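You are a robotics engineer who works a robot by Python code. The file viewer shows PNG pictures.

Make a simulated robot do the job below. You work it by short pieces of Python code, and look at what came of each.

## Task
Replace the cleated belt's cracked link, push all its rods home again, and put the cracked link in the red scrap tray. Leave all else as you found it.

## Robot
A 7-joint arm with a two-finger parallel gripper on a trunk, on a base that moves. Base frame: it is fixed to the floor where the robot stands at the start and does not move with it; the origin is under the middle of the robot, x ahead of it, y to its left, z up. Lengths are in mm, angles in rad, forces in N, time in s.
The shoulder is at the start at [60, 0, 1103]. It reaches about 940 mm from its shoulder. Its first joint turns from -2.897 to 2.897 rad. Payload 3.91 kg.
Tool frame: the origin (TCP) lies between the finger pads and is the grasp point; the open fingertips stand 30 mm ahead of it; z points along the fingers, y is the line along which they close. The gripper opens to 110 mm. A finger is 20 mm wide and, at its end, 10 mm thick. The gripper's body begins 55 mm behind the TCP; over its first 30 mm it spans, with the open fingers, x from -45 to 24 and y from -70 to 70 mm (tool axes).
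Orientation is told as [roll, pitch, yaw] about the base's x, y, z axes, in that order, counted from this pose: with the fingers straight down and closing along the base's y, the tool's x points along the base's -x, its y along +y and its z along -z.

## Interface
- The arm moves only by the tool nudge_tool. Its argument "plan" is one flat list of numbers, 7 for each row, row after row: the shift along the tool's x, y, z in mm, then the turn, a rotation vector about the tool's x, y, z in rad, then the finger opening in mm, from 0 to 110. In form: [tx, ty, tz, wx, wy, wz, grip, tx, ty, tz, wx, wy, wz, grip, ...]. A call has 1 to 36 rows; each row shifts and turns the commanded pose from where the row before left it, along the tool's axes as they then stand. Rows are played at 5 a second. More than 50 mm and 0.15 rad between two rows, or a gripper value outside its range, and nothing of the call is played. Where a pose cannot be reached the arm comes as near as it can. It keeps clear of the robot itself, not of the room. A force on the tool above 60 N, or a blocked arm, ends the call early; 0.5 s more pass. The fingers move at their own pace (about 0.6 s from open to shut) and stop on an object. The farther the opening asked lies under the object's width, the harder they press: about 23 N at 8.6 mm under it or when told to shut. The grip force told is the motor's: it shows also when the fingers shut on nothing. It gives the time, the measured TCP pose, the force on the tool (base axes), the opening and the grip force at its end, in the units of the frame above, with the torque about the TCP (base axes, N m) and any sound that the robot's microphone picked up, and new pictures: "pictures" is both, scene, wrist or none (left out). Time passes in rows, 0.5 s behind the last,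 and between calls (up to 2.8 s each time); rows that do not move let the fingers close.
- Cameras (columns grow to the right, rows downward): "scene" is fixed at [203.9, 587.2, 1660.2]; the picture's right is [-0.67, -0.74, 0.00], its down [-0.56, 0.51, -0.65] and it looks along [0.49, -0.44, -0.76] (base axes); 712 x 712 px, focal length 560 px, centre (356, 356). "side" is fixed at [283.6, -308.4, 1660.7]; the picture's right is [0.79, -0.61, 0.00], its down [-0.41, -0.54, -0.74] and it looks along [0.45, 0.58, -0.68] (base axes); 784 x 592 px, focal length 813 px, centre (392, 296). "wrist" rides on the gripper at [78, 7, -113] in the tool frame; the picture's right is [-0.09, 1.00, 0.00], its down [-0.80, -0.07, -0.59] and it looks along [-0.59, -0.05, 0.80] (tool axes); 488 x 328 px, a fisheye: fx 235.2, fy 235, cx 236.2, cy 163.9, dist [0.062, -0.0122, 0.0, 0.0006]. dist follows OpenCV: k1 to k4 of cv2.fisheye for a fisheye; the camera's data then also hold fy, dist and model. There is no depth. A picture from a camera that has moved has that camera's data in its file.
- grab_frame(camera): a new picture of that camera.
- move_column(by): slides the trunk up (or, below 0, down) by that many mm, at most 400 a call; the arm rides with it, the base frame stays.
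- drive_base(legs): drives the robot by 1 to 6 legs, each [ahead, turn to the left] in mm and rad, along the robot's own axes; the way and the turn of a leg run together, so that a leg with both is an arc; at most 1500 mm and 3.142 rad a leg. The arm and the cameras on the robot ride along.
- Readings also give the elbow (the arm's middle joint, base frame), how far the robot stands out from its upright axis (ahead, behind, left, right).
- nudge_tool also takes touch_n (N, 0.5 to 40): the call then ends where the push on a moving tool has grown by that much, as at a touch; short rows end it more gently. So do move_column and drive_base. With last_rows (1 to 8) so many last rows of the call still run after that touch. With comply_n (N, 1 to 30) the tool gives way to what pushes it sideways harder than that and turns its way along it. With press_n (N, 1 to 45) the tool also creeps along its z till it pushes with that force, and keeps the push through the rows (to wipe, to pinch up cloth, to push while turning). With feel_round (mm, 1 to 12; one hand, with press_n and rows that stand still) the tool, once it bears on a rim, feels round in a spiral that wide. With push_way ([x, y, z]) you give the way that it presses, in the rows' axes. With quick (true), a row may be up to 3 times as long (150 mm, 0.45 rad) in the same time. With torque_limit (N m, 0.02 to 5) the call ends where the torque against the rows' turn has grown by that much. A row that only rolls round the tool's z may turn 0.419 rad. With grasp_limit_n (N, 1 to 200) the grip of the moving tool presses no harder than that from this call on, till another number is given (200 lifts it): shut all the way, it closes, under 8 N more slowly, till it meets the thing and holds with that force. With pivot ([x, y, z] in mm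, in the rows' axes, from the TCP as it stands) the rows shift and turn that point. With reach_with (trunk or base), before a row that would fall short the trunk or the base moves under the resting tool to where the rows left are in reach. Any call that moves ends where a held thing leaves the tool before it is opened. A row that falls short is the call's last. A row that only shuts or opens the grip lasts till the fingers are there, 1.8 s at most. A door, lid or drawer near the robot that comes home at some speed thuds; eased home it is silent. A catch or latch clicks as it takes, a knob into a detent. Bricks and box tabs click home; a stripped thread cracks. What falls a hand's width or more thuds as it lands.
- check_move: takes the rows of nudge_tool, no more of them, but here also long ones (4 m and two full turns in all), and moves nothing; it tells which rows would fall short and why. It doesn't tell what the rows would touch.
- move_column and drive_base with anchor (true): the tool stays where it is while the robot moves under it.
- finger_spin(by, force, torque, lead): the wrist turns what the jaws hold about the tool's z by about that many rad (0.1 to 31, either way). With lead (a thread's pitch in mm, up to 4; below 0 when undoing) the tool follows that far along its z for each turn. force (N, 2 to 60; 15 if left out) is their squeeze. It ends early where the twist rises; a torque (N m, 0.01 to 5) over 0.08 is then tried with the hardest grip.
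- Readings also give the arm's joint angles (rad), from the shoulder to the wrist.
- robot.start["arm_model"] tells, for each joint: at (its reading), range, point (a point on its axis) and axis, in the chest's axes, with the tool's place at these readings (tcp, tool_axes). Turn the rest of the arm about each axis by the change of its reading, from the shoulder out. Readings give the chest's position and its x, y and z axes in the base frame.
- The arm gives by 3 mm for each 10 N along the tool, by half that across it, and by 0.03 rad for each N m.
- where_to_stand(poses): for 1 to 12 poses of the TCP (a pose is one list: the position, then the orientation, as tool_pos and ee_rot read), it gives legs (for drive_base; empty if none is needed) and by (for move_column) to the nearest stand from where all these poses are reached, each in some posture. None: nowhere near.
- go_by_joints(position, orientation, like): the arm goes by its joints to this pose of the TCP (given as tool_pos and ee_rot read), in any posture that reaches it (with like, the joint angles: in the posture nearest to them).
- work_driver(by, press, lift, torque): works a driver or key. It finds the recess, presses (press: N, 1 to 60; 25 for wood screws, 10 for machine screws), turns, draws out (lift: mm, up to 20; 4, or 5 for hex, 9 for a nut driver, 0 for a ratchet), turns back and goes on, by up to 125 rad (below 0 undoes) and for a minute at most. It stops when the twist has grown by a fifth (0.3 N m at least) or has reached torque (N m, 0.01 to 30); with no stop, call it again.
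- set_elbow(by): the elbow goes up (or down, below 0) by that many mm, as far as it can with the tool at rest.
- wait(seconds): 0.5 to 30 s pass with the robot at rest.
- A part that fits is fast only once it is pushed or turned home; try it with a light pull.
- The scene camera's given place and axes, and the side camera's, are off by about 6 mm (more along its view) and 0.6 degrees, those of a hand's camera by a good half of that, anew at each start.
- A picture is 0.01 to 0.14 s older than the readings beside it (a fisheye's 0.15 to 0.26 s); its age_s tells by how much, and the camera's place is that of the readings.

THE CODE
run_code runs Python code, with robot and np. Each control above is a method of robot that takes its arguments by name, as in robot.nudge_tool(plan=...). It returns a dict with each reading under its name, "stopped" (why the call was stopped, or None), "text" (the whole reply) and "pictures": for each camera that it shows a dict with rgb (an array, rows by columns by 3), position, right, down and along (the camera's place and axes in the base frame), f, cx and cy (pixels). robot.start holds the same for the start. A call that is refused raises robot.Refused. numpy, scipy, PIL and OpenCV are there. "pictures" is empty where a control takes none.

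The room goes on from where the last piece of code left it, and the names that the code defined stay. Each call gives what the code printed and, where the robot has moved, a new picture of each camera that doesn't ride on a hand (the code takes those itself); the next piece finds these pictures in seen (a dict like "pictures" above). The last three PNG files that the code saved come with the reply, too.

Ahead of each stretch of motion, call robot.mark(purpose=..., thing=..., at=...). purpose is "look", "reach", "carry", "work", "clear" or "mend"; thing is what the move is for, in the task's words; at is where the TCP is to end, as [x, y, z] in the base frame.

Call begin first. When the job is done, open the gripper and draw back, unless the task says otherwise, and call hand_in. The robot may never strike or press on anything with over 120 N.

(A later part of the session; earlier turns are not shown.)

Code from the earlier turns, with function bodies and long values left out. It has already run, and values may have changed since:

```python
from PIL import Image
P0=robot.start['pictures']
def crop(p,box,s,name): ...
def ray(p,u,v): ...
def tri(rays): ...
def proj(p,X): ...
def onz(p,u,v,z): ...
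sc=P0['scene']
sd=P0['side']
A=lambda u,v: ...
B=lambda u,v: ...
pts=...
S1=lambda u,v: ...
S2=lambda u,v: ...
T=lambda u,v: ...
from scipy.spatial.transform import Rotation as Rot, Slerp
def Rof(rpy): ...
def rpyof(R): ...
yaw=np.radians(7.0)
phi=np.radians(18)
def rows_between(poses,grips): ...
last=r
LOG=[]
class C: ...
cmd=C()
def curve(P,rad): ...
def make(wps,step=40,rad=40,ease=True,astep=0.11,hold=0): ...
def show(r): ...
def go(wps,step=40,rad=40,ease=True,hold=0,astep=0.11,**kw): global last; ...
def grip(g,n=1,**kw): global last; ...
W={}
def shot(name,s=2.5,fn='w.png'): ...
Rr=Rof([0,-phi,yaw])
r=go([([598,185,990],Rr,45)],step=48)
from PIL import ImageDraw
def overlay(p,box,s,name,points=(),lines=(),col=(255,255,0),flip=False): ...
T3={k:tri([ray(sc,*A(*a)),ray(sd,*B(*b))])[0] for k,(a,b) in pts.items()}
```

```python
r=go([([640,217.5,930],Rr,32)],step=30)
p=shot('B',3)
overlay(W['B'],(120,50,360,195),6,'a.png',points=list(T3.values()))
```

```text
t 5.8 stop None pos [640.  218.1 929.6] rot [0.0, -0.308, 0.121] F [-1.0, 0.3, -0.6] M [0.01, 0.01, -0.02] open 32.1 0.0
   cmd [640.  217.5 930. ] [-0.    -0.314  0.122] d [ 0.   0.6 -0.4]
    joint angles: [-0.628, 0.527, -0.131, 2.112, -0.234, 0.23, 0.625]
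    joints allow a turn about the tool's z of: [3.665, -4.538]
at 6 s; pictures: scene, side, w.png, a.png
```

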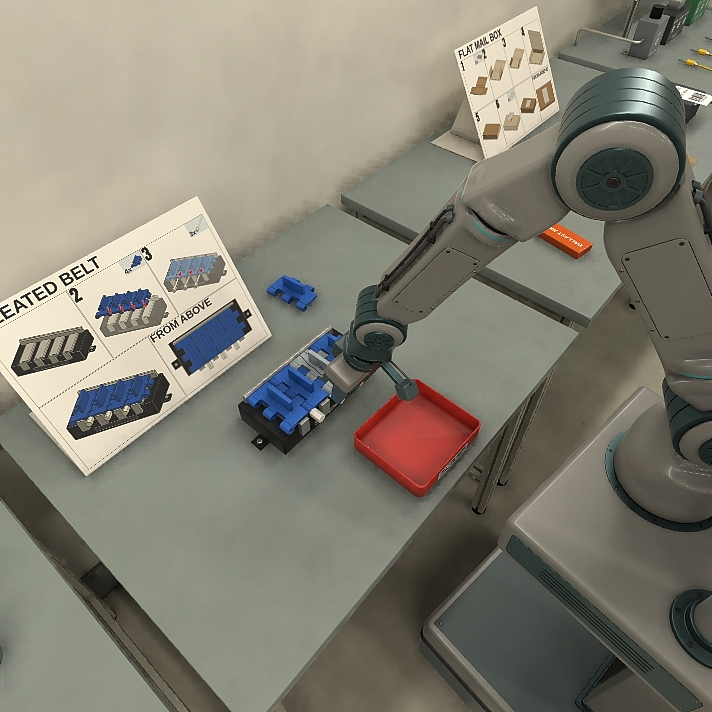

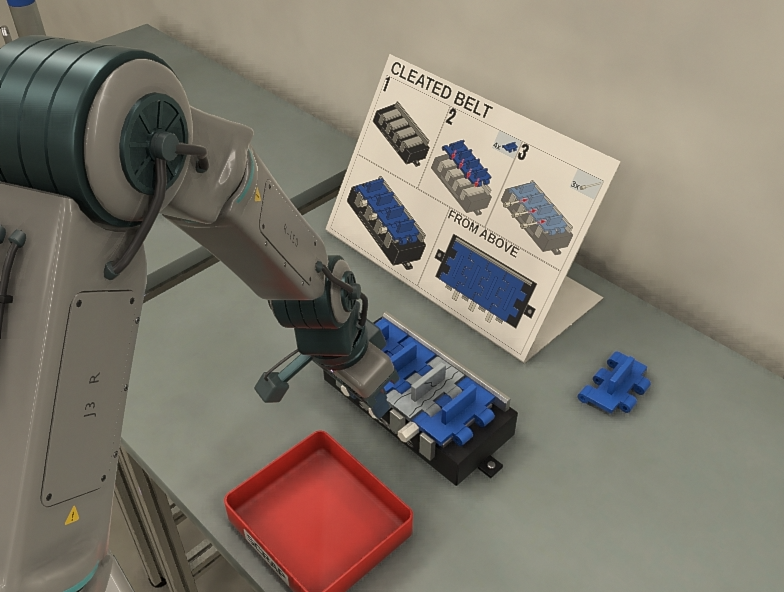

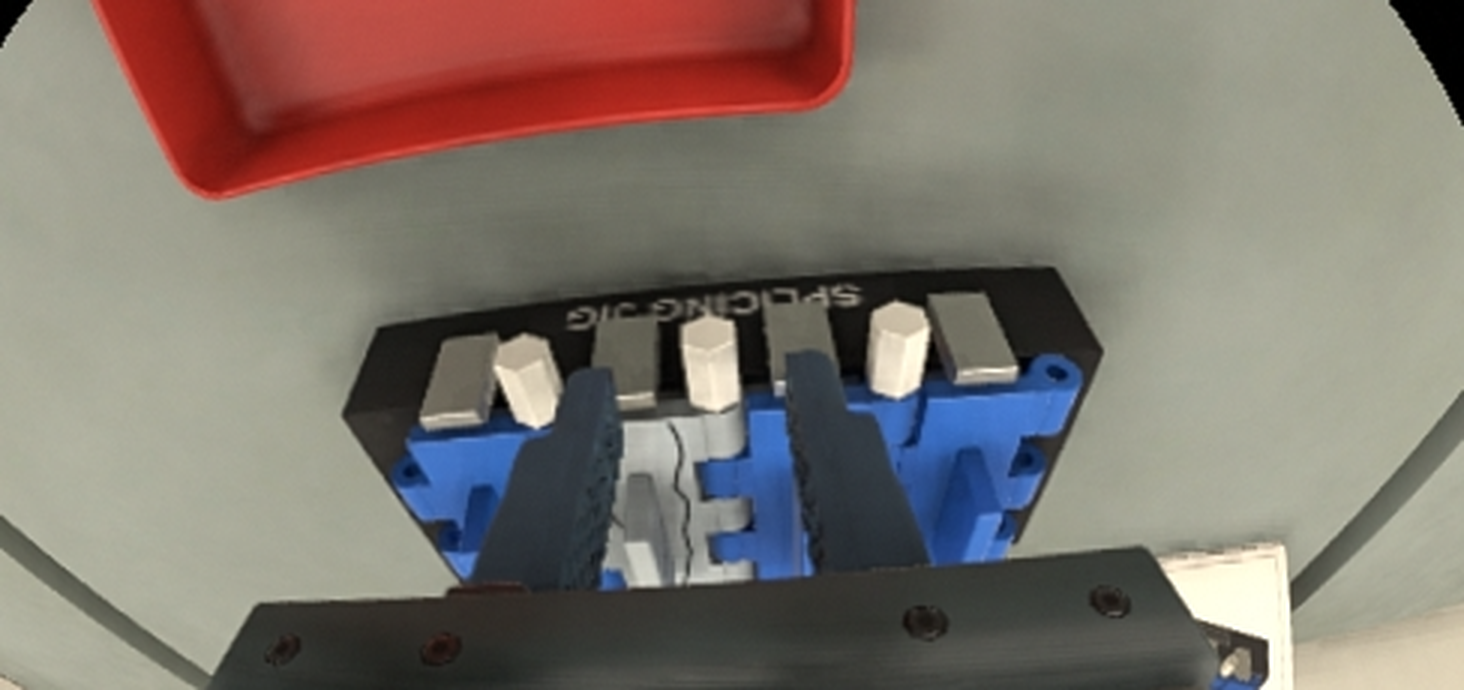

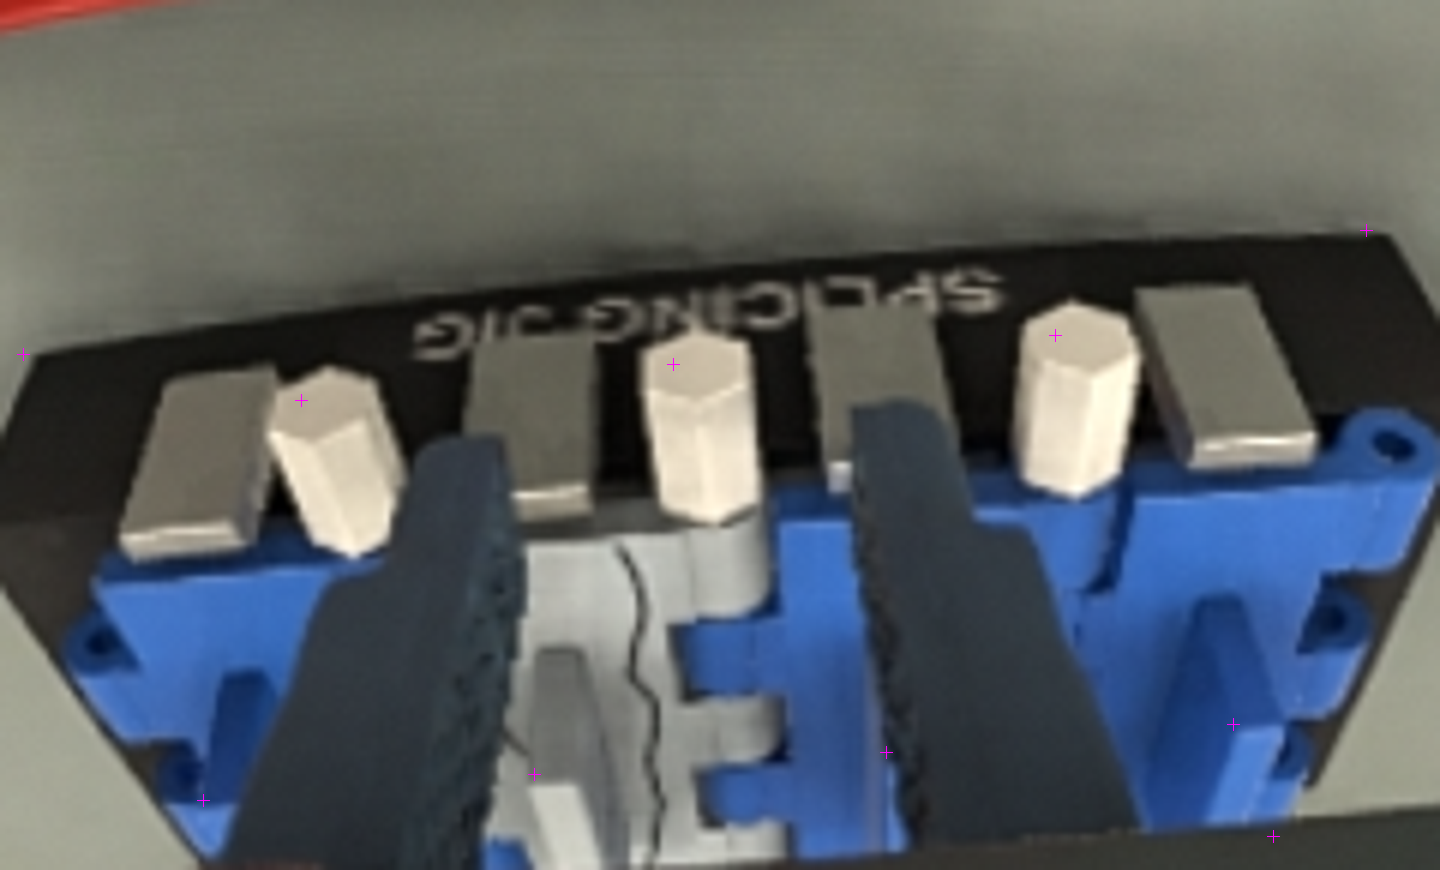

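```python
def finger_lines(r,op=None):
    p=np.array(r['tool_pos']);R=Rof(r['ee_rot']);h=(op or r['opening'])/2;L=[]
    for s in(-1,1):
        L.append([p+R@np.array(q) for q in [(10,s*h,-30),(10,s*h,30),(-10,s*h,30),(-10,s*h,-30)]])
        L.append([p+R@np.array(q) for q in [(10,s*h,30),(10,s*(h+10),30),(10,s*(h+10),10)]])
        L.append([p+R@np.array(q) for q in [(10,s*(h+10),30),(-10,s*(h+10),30),(-10,s*(h+10),10)]])
    return L
rA,rB=LOG[0],LOG[1]
overlay(W['B'],(160,100,320,200),9,'a.png',lines=finger_lines(rB))
overlay(P0['wrist'],(90,95,390,205),5,'b.png',lines=finger_lines(robot.start))
SB=dict(seen)
overlay(SB['side'],(330,350,440,450),9,'c.png',lines=finger_lines(rB))
for p,r in ((W['A'],rA),(W['B'],rB),(P0['wrist'],robot.start)):
    R=Rof(r['ee_rot']);print(R.T@(p['position']-r['tool_pos']),R.T@p['along'],R.T@p['right'])
```

```text
[  77.15249827    6.54181499 -112.8134596 ] [-0.59231642 -0.05347773  0.80384058] [-0.08801876  0.99603718  0.00135883]
[  78.31453177    6.60509657 -113.37661493] [-0.59236306 -0.05314166  0.8039073 ] [-9.05387908e-02  9.95896271e-01 -7.90039137e-04]
[  77.25481254    6.47759679 -113.03227273] [-0.58993354 -0.05209237  0.80577342] [-8.91989543e-02  9.96011302e-01 -8.32407284e-04]
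at 6 s; pictures: a.png, b.png, c.png
```

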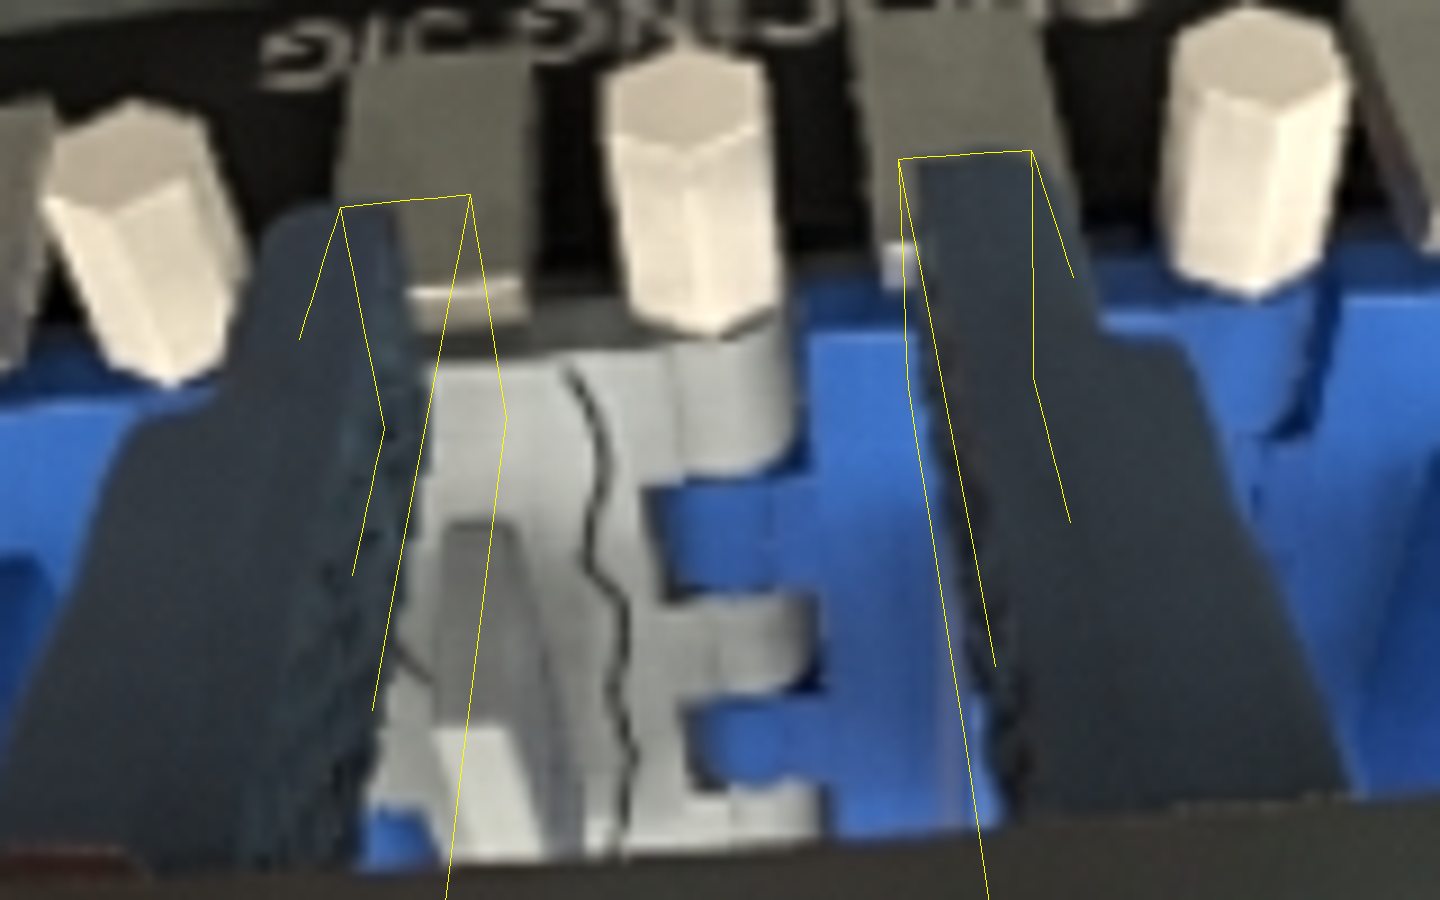

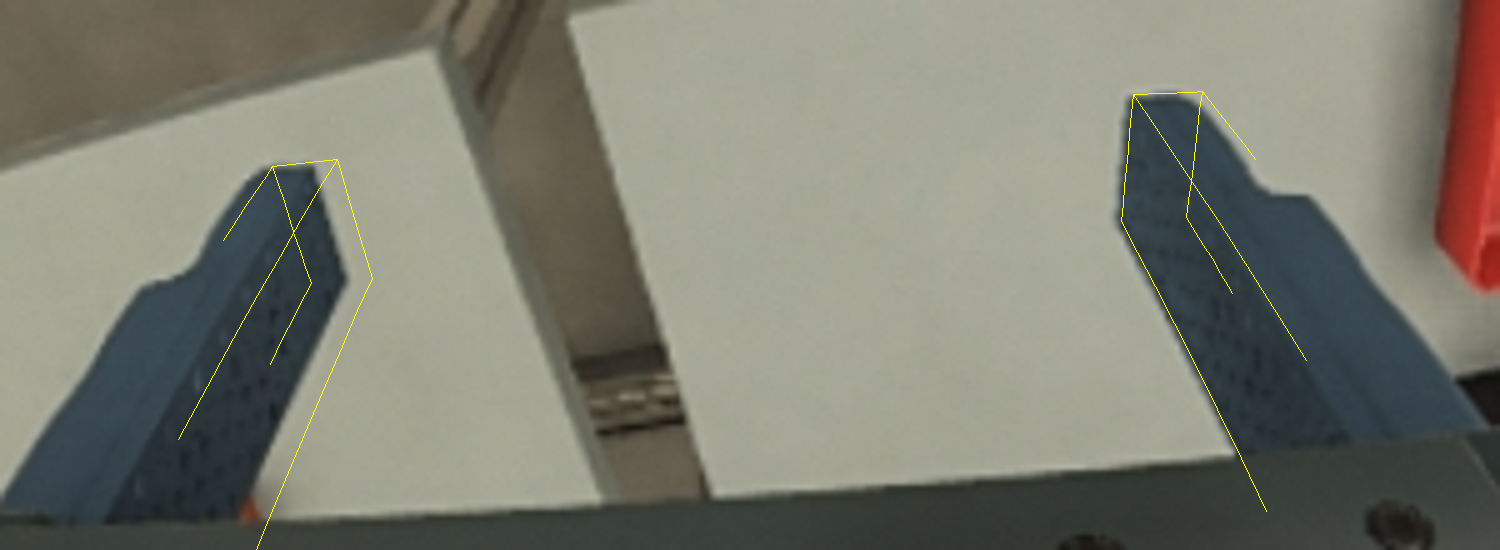

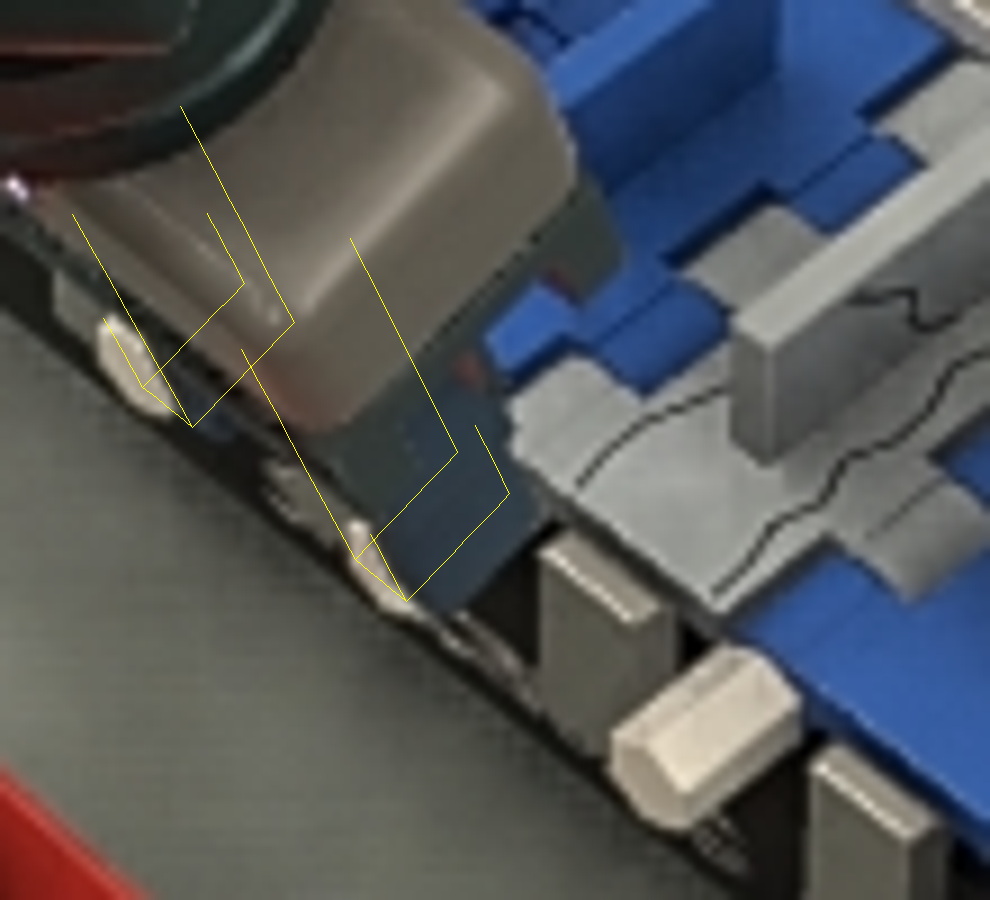

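```python
rr=robot.grab_frame(camera='wrist');print(rr['text'])
p=rr['pictures']['wrist'];W['B2']=p;print(p['age_s'],p['position'])
overlay(W['B2'],(160,100,320,200),9,'a.png',lines=finger_lines(rB))
overlay(W['B2'],(105,80,245,200),10,'b.png')
overlay(W['B2'],(235,80,375,200),10,'c.png')
```

```text
taken
0.227 [ 531.   211.5 1013.9]
at 6 s; pictures: a.png, b.png, c.png
```

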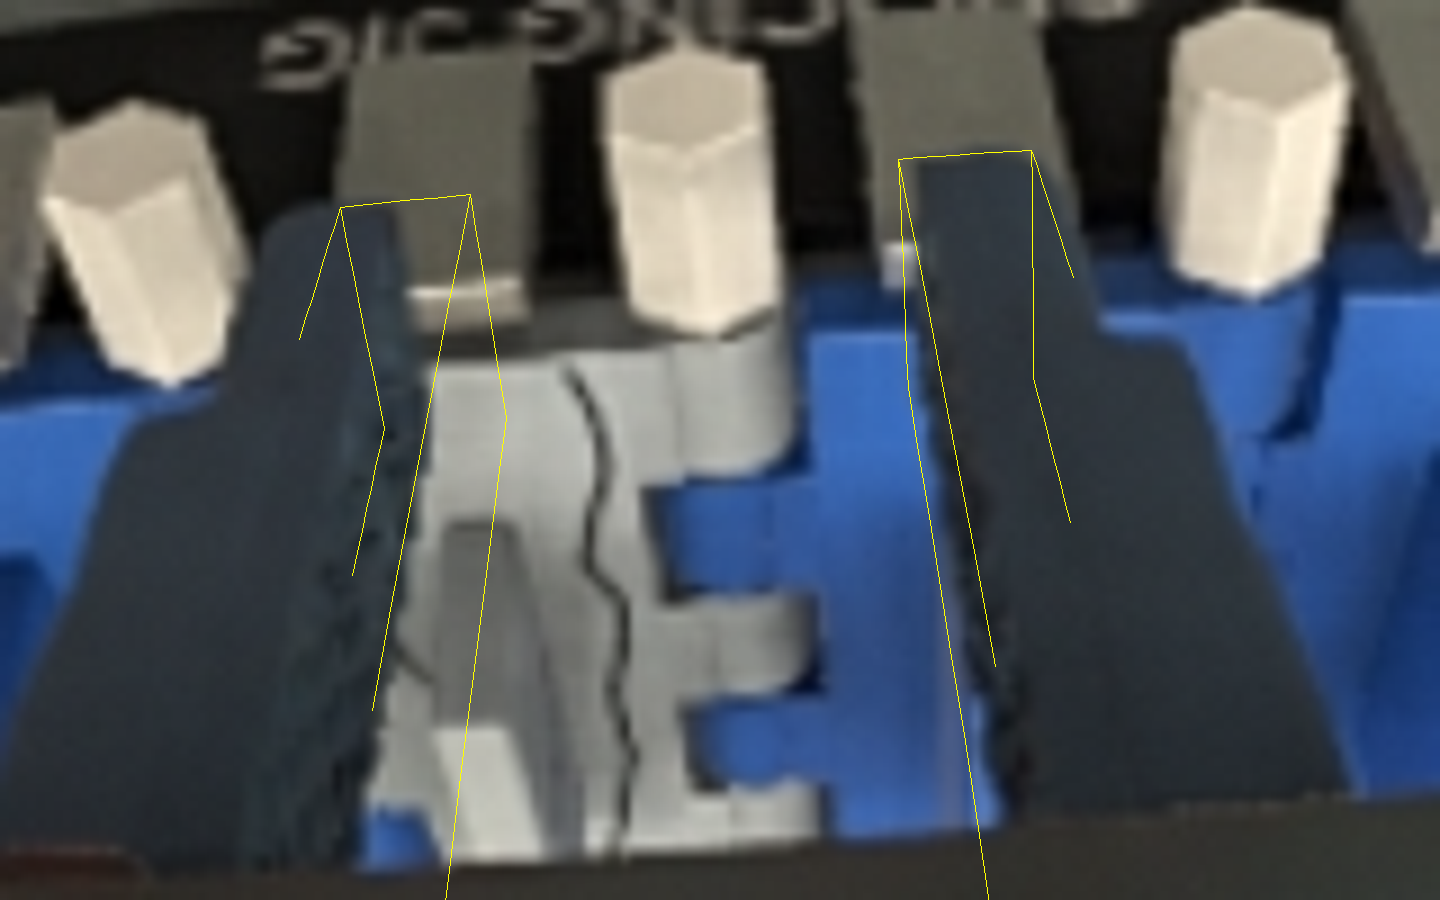

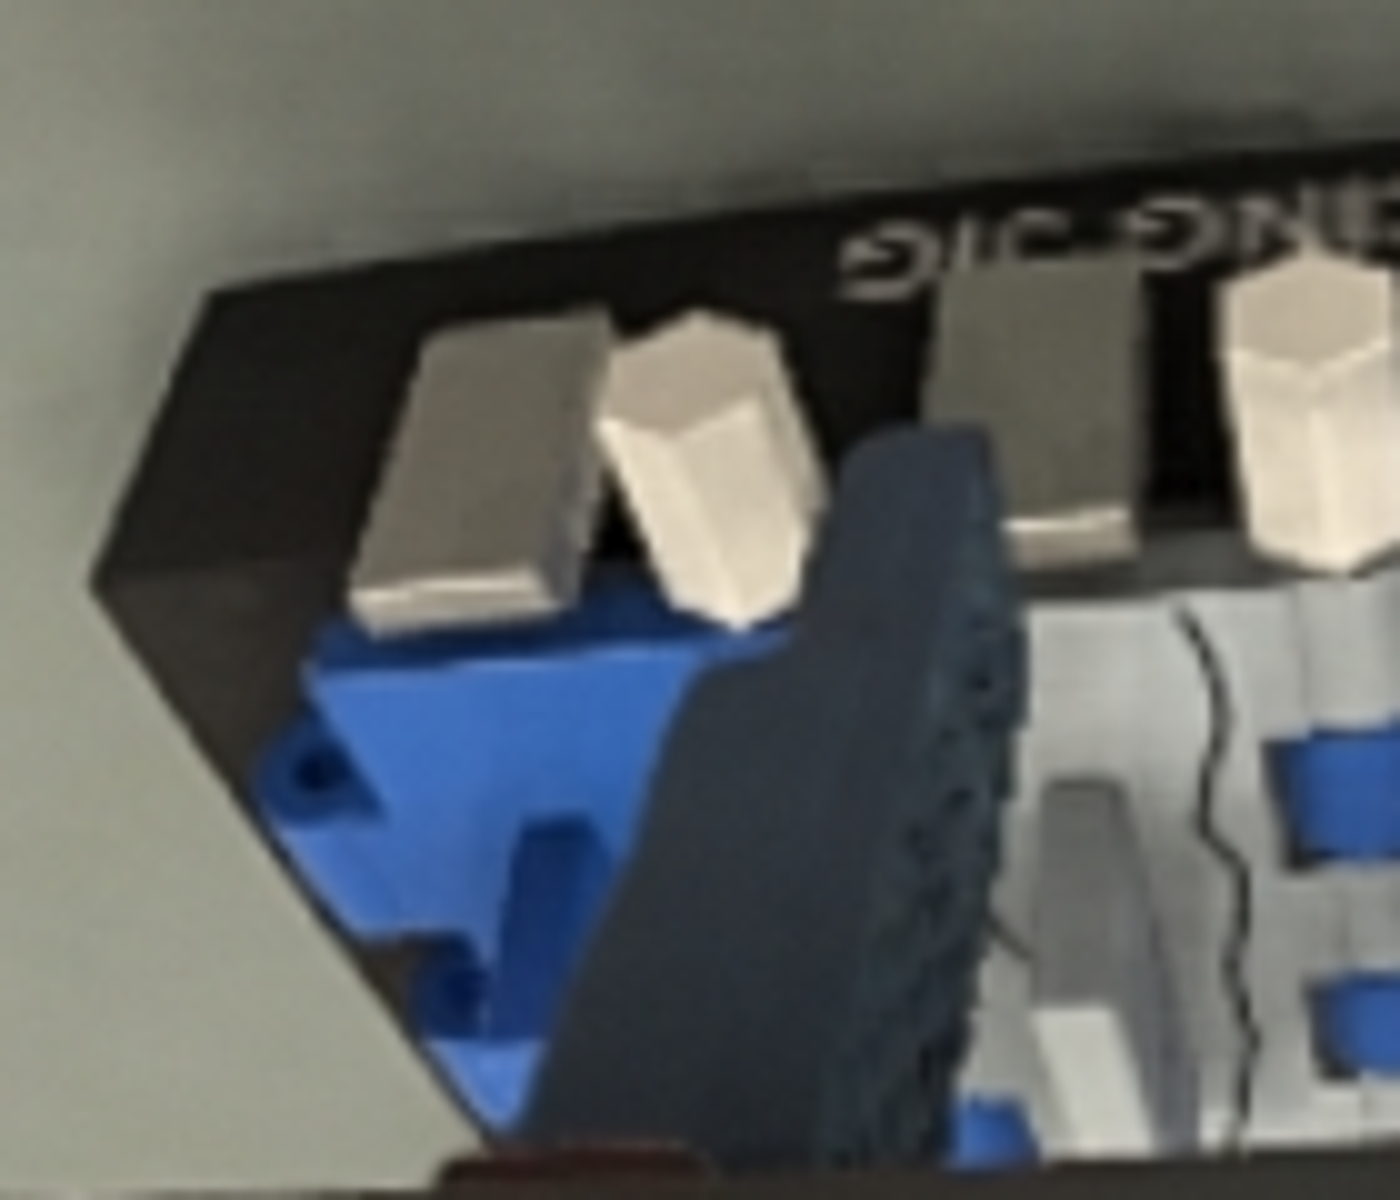

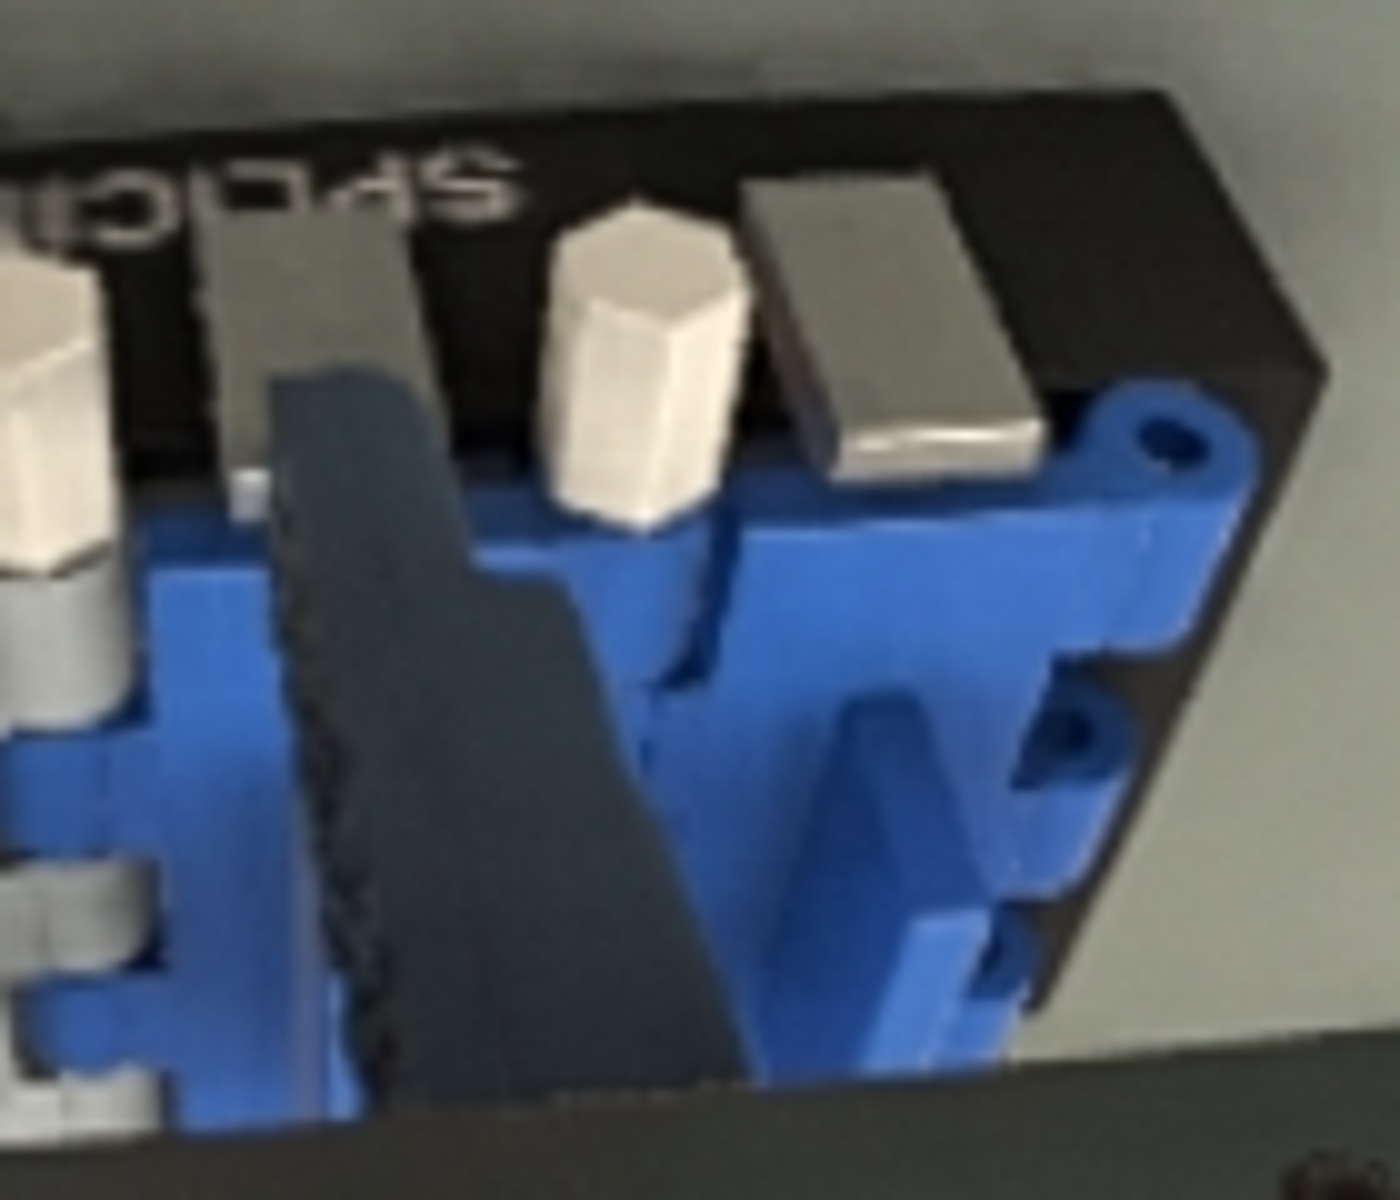

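```python
from scipy.optimize import least_squares
def cc(box,s): return lambda u,v:(box[0]+u/s-.5,box[1]+v/s-.5)
def adj(p,x,x2=None):
    M=np.stack([p['right'],p['down'],p['along']],1); U,_,Vt=np.linalg.svd(M); M=U@Vt
    pos=p['position']+M@x[:3]; M=M@Rot.from_rotvec(x[3:6]).as_matrix()
    q=dict(p); q.update(position=pos,right=M[:,0],down=M[:,1],along=M[:,2])
    return q if x2 is None else adj(q,x2)
OBS=[]
for k,(a,b) in pts.items():
    if k.startswith('rail'): continue
    OBS+= [('scene',k,A(*a),.6),('side',k,B(*b),.6)]
for k,(a,b) in {'sp_near':((587,290),(430,367)),'sp_far':((340,165),(605,155)),'sp_hole':((603,550),(155,520))}.items():
    OBS+= [('scene',k,S2(*a),.5),('side',k,S1(*b),.5)]
f=cc((155,80),7)
for k,uv in dict(rod3=(437,192),rod2=(756,167),rod1=(1069,148),jigNR_bot=(104,157),jigNR_top=(50,318),jigNL_bot=(1335,62),jigNL_top=(1418,208),c3near=(623,524),c3far=(638,705),c1near=(1223,479),c1far=(1162,660),c4near=(326,553),c4far=(379,723),hole1=(1332,242)).items(): OBS.append(('A',k,f(*uv),.4))
f=cc((105,80),10)
for k,uv in dict(rod3=(682,375),rod2=(1308,312),jigNR_bot=(210,296),jigNR_top=(90,585),c3near=(1070,1006)).items(): OBS.append(('B',k,f(*uv),.4))
f=cc((235,80),10)
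for k,uv in dict(rod1=(648,262),jigNL_bot=(1167,90),jigNL_top=(1330,370),c1near=(950,910),hole1=(1172,441)).items(): OBS.append(('B',k,f(*uv),.4))
OBS+=[('side','hole1',B(131,328),.6),('scene','hole1',A(352,850),.6)]
# wrist camera in tool frame (mean of the readings)
ws=[(W['A'],rA),(W['B'],rB),(P0['wrist'],robot.start)]
WT=dict(W['A']); 
for key in('right','down','along'): WT[key]=np.mean([Rof(r['ee_rot']).T@p[key] for p,r in ws],0)
WT['position']=np.mean([Rof(r['ee_rot']).T@(p['position']-r['tool_pos']) for p,r in ws],0)
f9=cc((160,100),9);f5=cc((90,95),5)
FOBS=[(0,(10,-1,30),f9(395,207)),(0,(10,1,30),f9(917,162)),(1,(10,-1,30),f5(314,167)),(1,(10,1,30),f5(1131,97)),(1,(-10,-1,30),f5(345,279)),(1,(-10,1,30),f5(1119,218))]
LEVEL=[['rod1','rod2','rod3','hole1'],['c1near','c1far','c2near','c2far','c3near','c3far','c4near','c4far'],['jigNL_top','jigNR_top'],['jigNL_bot','jigNR_bot'],['sp_near','sp_far']]
def bundle():
    global CAM,PT,XW
    names=sorted({o[1] for o in OBS}); wv=sorted({o[0] for o in OBS}-{'scene','side'})
    base=dict(W);base.update(scene=sc,side=sd)
    X0=[tri([ray(base[o[0]],*o[2]) for o in OBS if o[1]==n])[0] for n in names]
    n0=18+6*len(wv)+2
    x0=np.r_[np.zeros(n0-2),19,56,np.ravel(X0)]
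    def unpack(x):
        cams={'scene':adj(sc,x[0:6]),'side':adj(sd,x[6:12])}
        for i,k in enumerate(wv): cams[k]=adj(W[k],x[12:18],x[18+6*i:24+6*i])
        return cams,dict(zip(names,x[n0:].reshape(-1,3)))
    sg=np.r_[[4,4,7,.007,.007,.007]*2,[2,2,4,.004,.004,.004],[.4,.4,.4,.002,.002,.002]*len(wv)]
    def res(x):
        cams,P=unpack(x); out=[x[:n0-2]/sg]
        for c,n,uv,s in OBS: out.append((proj(cams[c],P[n])[0]-uv)/s)
        wt=adj(WT,x[12:18])
        for i,q,uv in FOBS: out.append((proj(wt,np.array([q[0],q[1]*x[n0-2+i],q[2]]))[0]-uv)/.6)
        out.append([(x[n0-1]-56)/1.])
        for g in LEVEL:
            z=np.array([P[n][2] for n in g if n in P]); out.append((z-z.mean())/.3)
        return np.concatenate(out)
    s=least_squares(res,x0,x_scale='jac',loss='soft_l1',f_scale=1.5)
    CAM,PT=unpack(s.x); XW=s.x[12:18]
    print('cost',s.cost,len(s.fun)-len(s.x)); print(s.x[:n0-2].reshape(-1,6).round(4),s.x[n0-2:n0])
    for n in names: print(n,PT[n].round(1))
np.set_printoptions(suppress=True,linewidth=150)
bundle()
for a,b in [('rod1','rod3'),('c1near','c4near'),('c1far','c4far'),('jigNL_top','jigNR_top'),('jigNL_bot','jigNR_bot')]:
    d=PT[a]-PT[b];print(a,np.degrees(np.arctan2(-d[0],d[1])).round(2),np.linalg.norm(d).round(1))
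for a in ['c1','c2','c3','c4','sp_']:
    d=PT[a+'far']-PT[a+'near'];print(a,np.degrees(np.arctan2(d[1],d[0])).round(2),np.linalg.norm(d).round(1))
```

```text
cost 26.67672390300803 96
[[-0.531  -0.4224  0.7578 -0.0026 -0.0015 -0.0006]
 [-3.0808 -0.0146  3.1295  0.0028 -0.0039 -0.0025]
 [ 2.0538 -0.0109 -1.7946  0.0016  0.0008  0.001 ]
 [ 0.0035  0.0546 -0.1752  0.0007  0.0008  0.0004]
 [-0.0265 -0.043   0.1798 -0.0002 -0.001  -0.0007]] [19.7682806  57.42919983]
c1far [740.5 309.2 908.5]
c1near [686.3 302.  908.4]
c2far [747.4 259.2 908.4]
c2near [693.4 252.  908.5]
c3far [753.7 207.8 908.5]
c3near [699.  201.4 908.5]
c4far [760.2 157.8 908.5]
c4near [706.3 151.9 908.4]
hole1 [662.3 325.6 873.8]
jigNL_bot [659.1 344.  823.2]
jigNL_top [657.3 342.6 868.4]
jigNR_bot [690.4 103.6 823.3]
jigNR_top [688.9 103.5 868.2]
rod1 [645.6 271.4 873.7]
rod2 [652.3 221.1 873.7]
rod3 [658.2 170.6 873.8]
sp_far [989.1  95.  864.6]
sp_hole [907.8 102.4 832.7]
sp_near [935.7  82.3 864.6]
rod1 7.12 101.6
c1near 7.6 151.4
c1far 7.42 152.7
jigNL_top 7.53 241.2
jigNL_bot 7.41 242.4
c1 7.5 54.7
c2 7.63 54.5
c3 6.68 55.1
c4 6.2 54.2
sp_ 13.41 54.9
at 6 s; pictures: none, as the robot has not moved
```

```python
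yaw=np.radians(7.35); U=np.array([np.cos(yaw),np.sin(yaw),0]);V=np.array([-np.sin(yaw),np.cos(yaw),0]);Z=np.array([0,0,1.])
H2=PT['rod2'].copy()
J=lambda u,v,z:H2+u*U+v*V+z*Z
for n in PT: 
    d=PT[n]-H2; print(n,np.round([d@U,d@V,d[2]],1))
def hexl(fr,v,u0,u1,af=14,rot=0):
    r=af/np.sqrt(3);a=np.radians(90+rot+60*np.arange(7))
    L=[[fr(u,v+r*np.cos(t),r*np.sin(t)) for t in a] for u in(u0,u1)]
    return L+[[L[0][i],L[1][i]] for i in range(6)]
def boxl(fr,u0,u1,v0,v1,z0,z1):
    q=[(u0,v0),(u1,v0),(u1,v1),(u0,v1),(u0,v0)]
    return [[fr(u,v,z) for u,v in q] for z in(z0,z1)]+[[fr(u,v,z0),fr(u,v,z1)] for u,v in q[:4]]
def circ(fr,u,v,z,r): return [[fr(u,v+r*np.cos(t),z+r*np.sin(t)) for t in np.linspace(0,2*np.pi,17)]]
def linkl(fr,v,u0=24,Wd=95,R=8,zc=34.8,cl=55,ct=7):
    L=boxl(fr,u0+Wd/2-cl/2,u0+Wd/2+cl/2,v-ct/2,v+ct/2,R,zc); k=Wd/5
    o=[]
    for i in range(5):
        e=v+25.4 if i%2==0 else v+25.4-R-1.5
        o+=[(u0+i*k,e),(u0+(i+1)*k,e)]
        L+=circ(fr,u0+i*k,v+(25.4 if i%2==0 else -25.4),0,R)
    for i in range(4,-1,-1):
        e=v-25.4 if i%2==1 else v-25.4+R+1.5
        o+=[(u0+(i+1)*k,e),(u0+i*k,e)]
    o.append(o[0]); L.append([fr(a,b,R) for a,b in o]); return L
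L=[]
for v in(-50.8,0,50.8): L+=hexl(J,v,0,24)
for v in(-76.2,-25.4,25.4,76.2): L+=boxl(J,17,23,v-10,v+10,-28,5)
for v in(-25.4,76.2): L+=linkl(J,v)
L+=circ(J,24,101.6,0,3.5)
overlay(CAM['B'],(125,85,365,200),6.2,'a.png',lines=L)
overlay(CAM['A'],(175,85,360,190),8,'b.png',lines=L)
overlay(CAM['side'],(320,305,520,470),6.5,'c.png',lines=L)
```

```text
c1far [98.8 76.1 34.7]
c1near [44.1 75.9 34.6]
c2far [99.2 25.6 34.7]
c2near [44.8 25.4 34.7]
c3far [ 98.9 -26.1  34.8]
c3near [ 43.9 -25.5  34.7]
c4far [ 99.  -76.6  34.8]
c4near [ 44.7 -75.5  34.7]
hole1 [ 23.3 102.3   0.1]
jigNL_bot [ 22.5 121.  -50.5]
jigNL_top [ 20.6 119.9  -5.4]
jigNR_bot [  22.8 -121.4  -50.5]
jigNR_top [  21.3 -121.3   -5.5]
rod1 [-0.2 50.8 -0. ]
rod2 [0. 0. 0.]
rod3 [ -0.6 -50.9   0. ]
sp_far [ 317.9 -168.2   -9.2]
sp_hole [ 238.3 -150.4  -41.1]
sp_near [ 263.4 -174.    -9.1]
at 6 s; pictures: a.png, b.png, c.png
```

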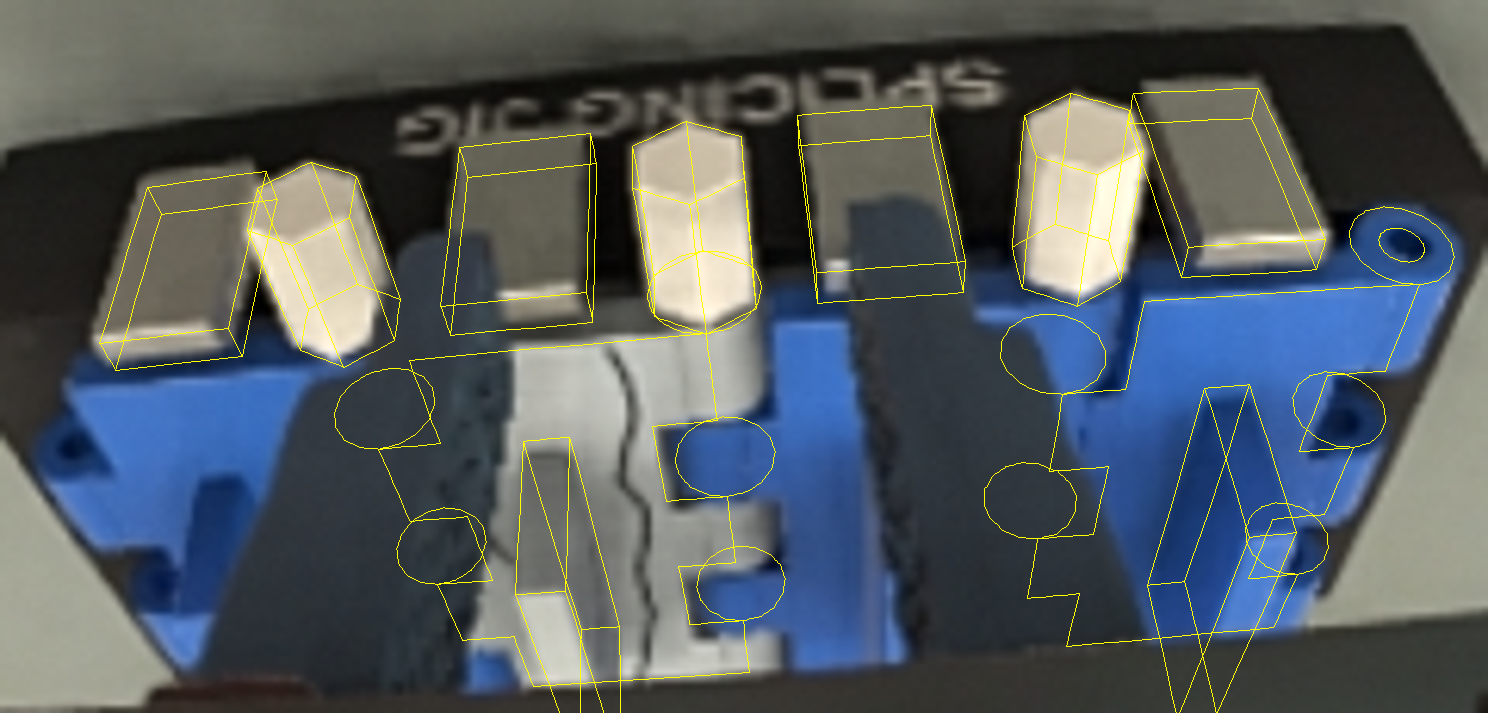

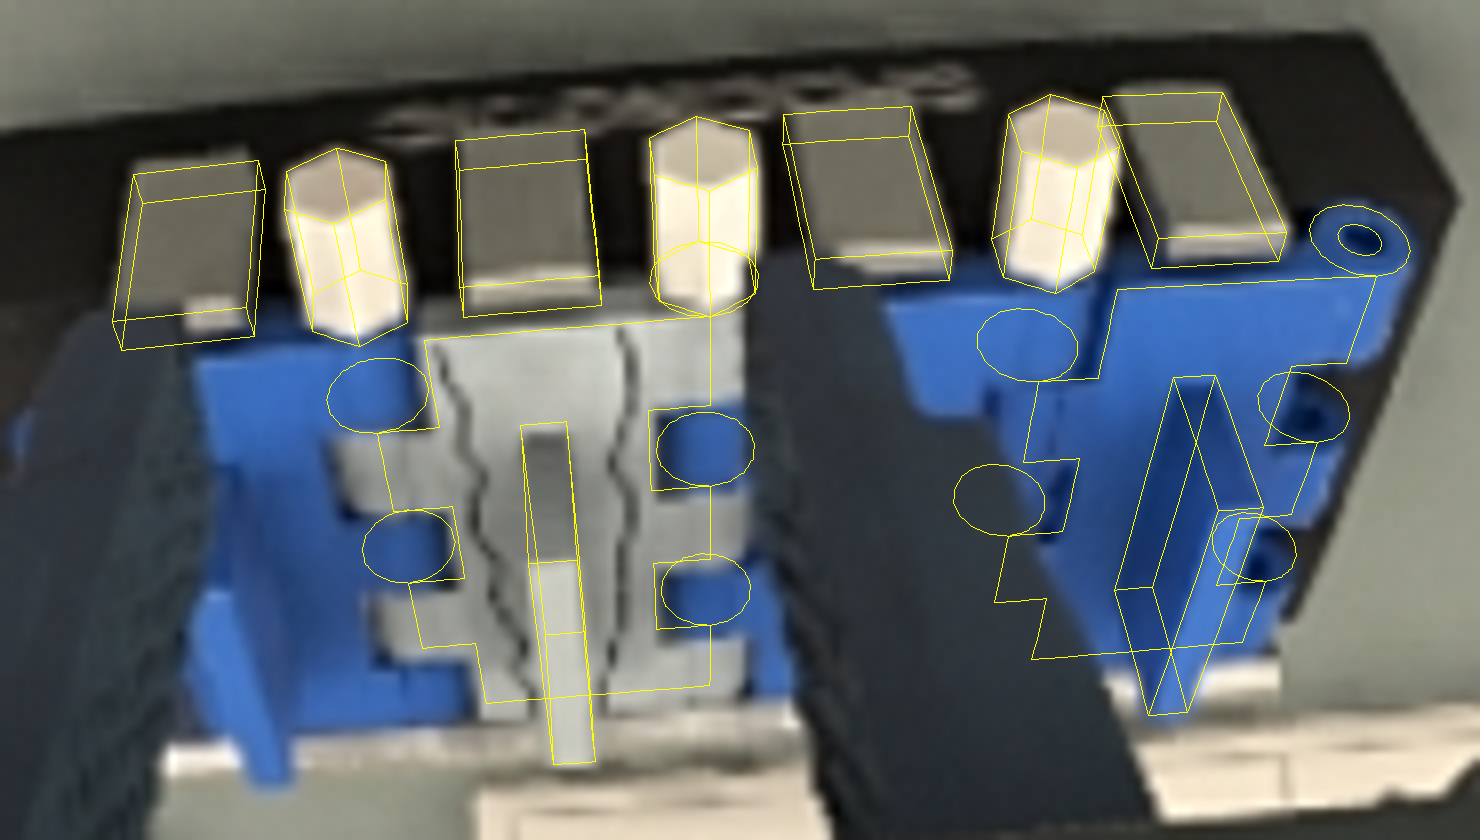

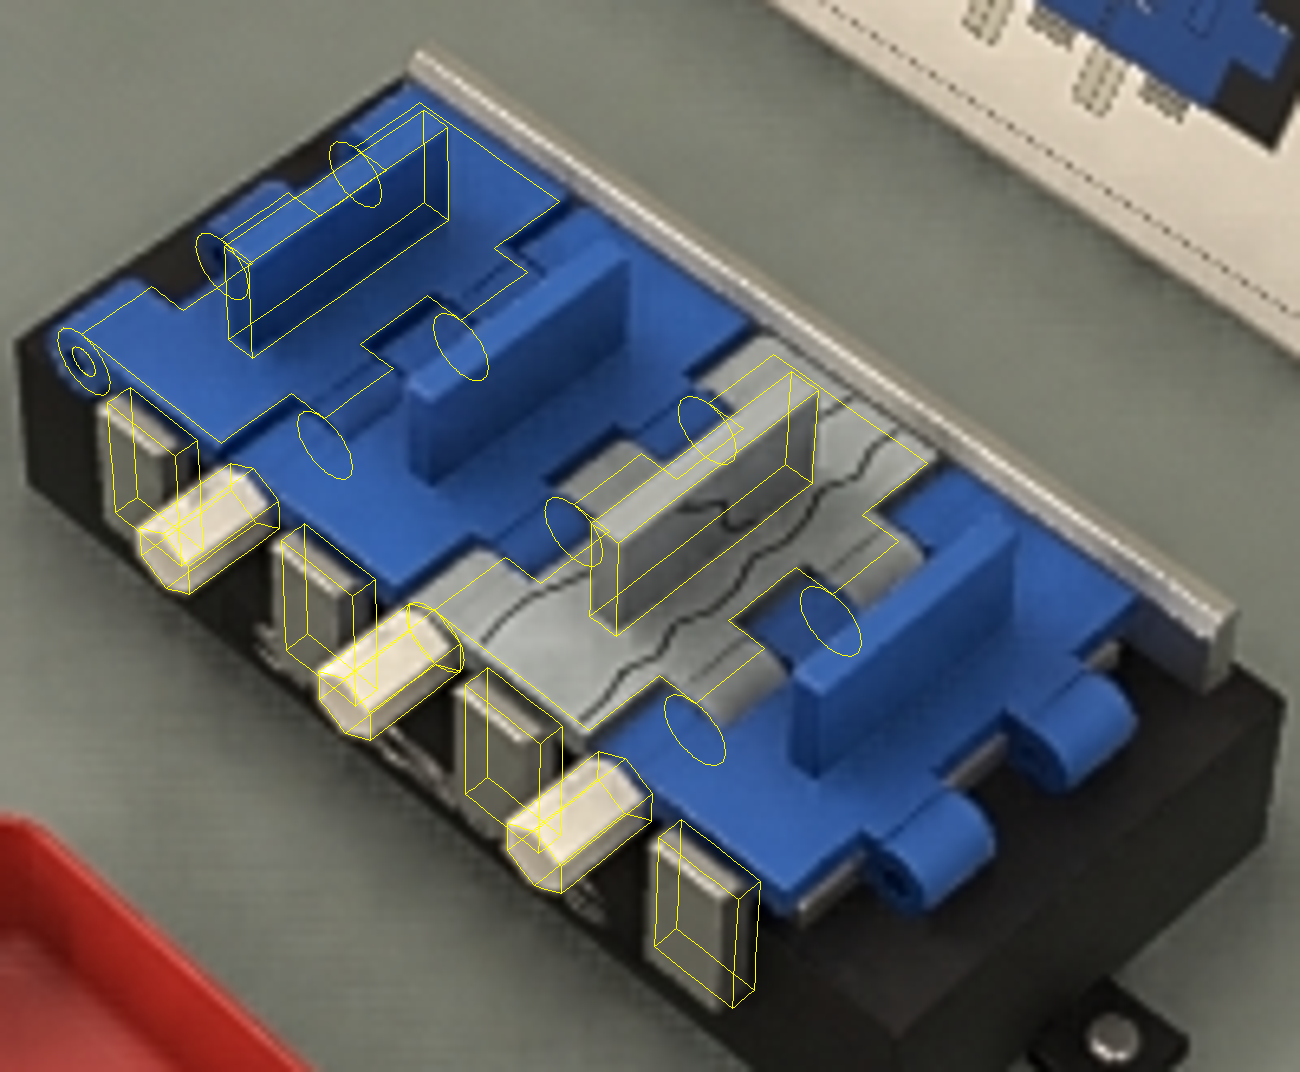

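```python
Rr=Rof([0,-phi,yaw])
def tcpE(E,R): return E-30*R[:,2]
G2=tcpE(J(3.5,0,-3.5),Rr); print(G2)
robot.mark(purpose="reach",thing="the rod left of the cracked link",at=[float(x) for x in G2])
cmd.g=32.
r=go([(G2-Rr[:,2]*14,Rr,32),(G2,Rr,32)],step=14,rad=10)
def wcam(p): return adj(p,XW)
p=shot('C',3)
L=hexl(J,0,0,23)+hexl(J,-50.8,0,23)+hexl(J,50.8,0,23)
overlay(wcam(p),(140,70,340,200),7,'w.png',lines=L+finger_lines(r))
```

```text
[646.53699856 220.34834794 898.77999   ]
t 7.0 stop None pos [646.  220.9 899.7] rot [-0.001, -0.308, 0.127] F [-1.2, 0.0, -0.1] M [0.01, -0.01, -0.02] open 32.1 0.2
   cmd [646.5 220.3 898.8] [ 0.    -0.314  0.128] d [-0.5  0.6  0.9]
    joint angles: [-0.628, 0.607, -0.138, 2.093, -0.236, 0.166, 0.625]
    joints allow a turn about the tool's z of: [3.665, -4.538]
at 7 s; pictures: scene, side, w.png
```

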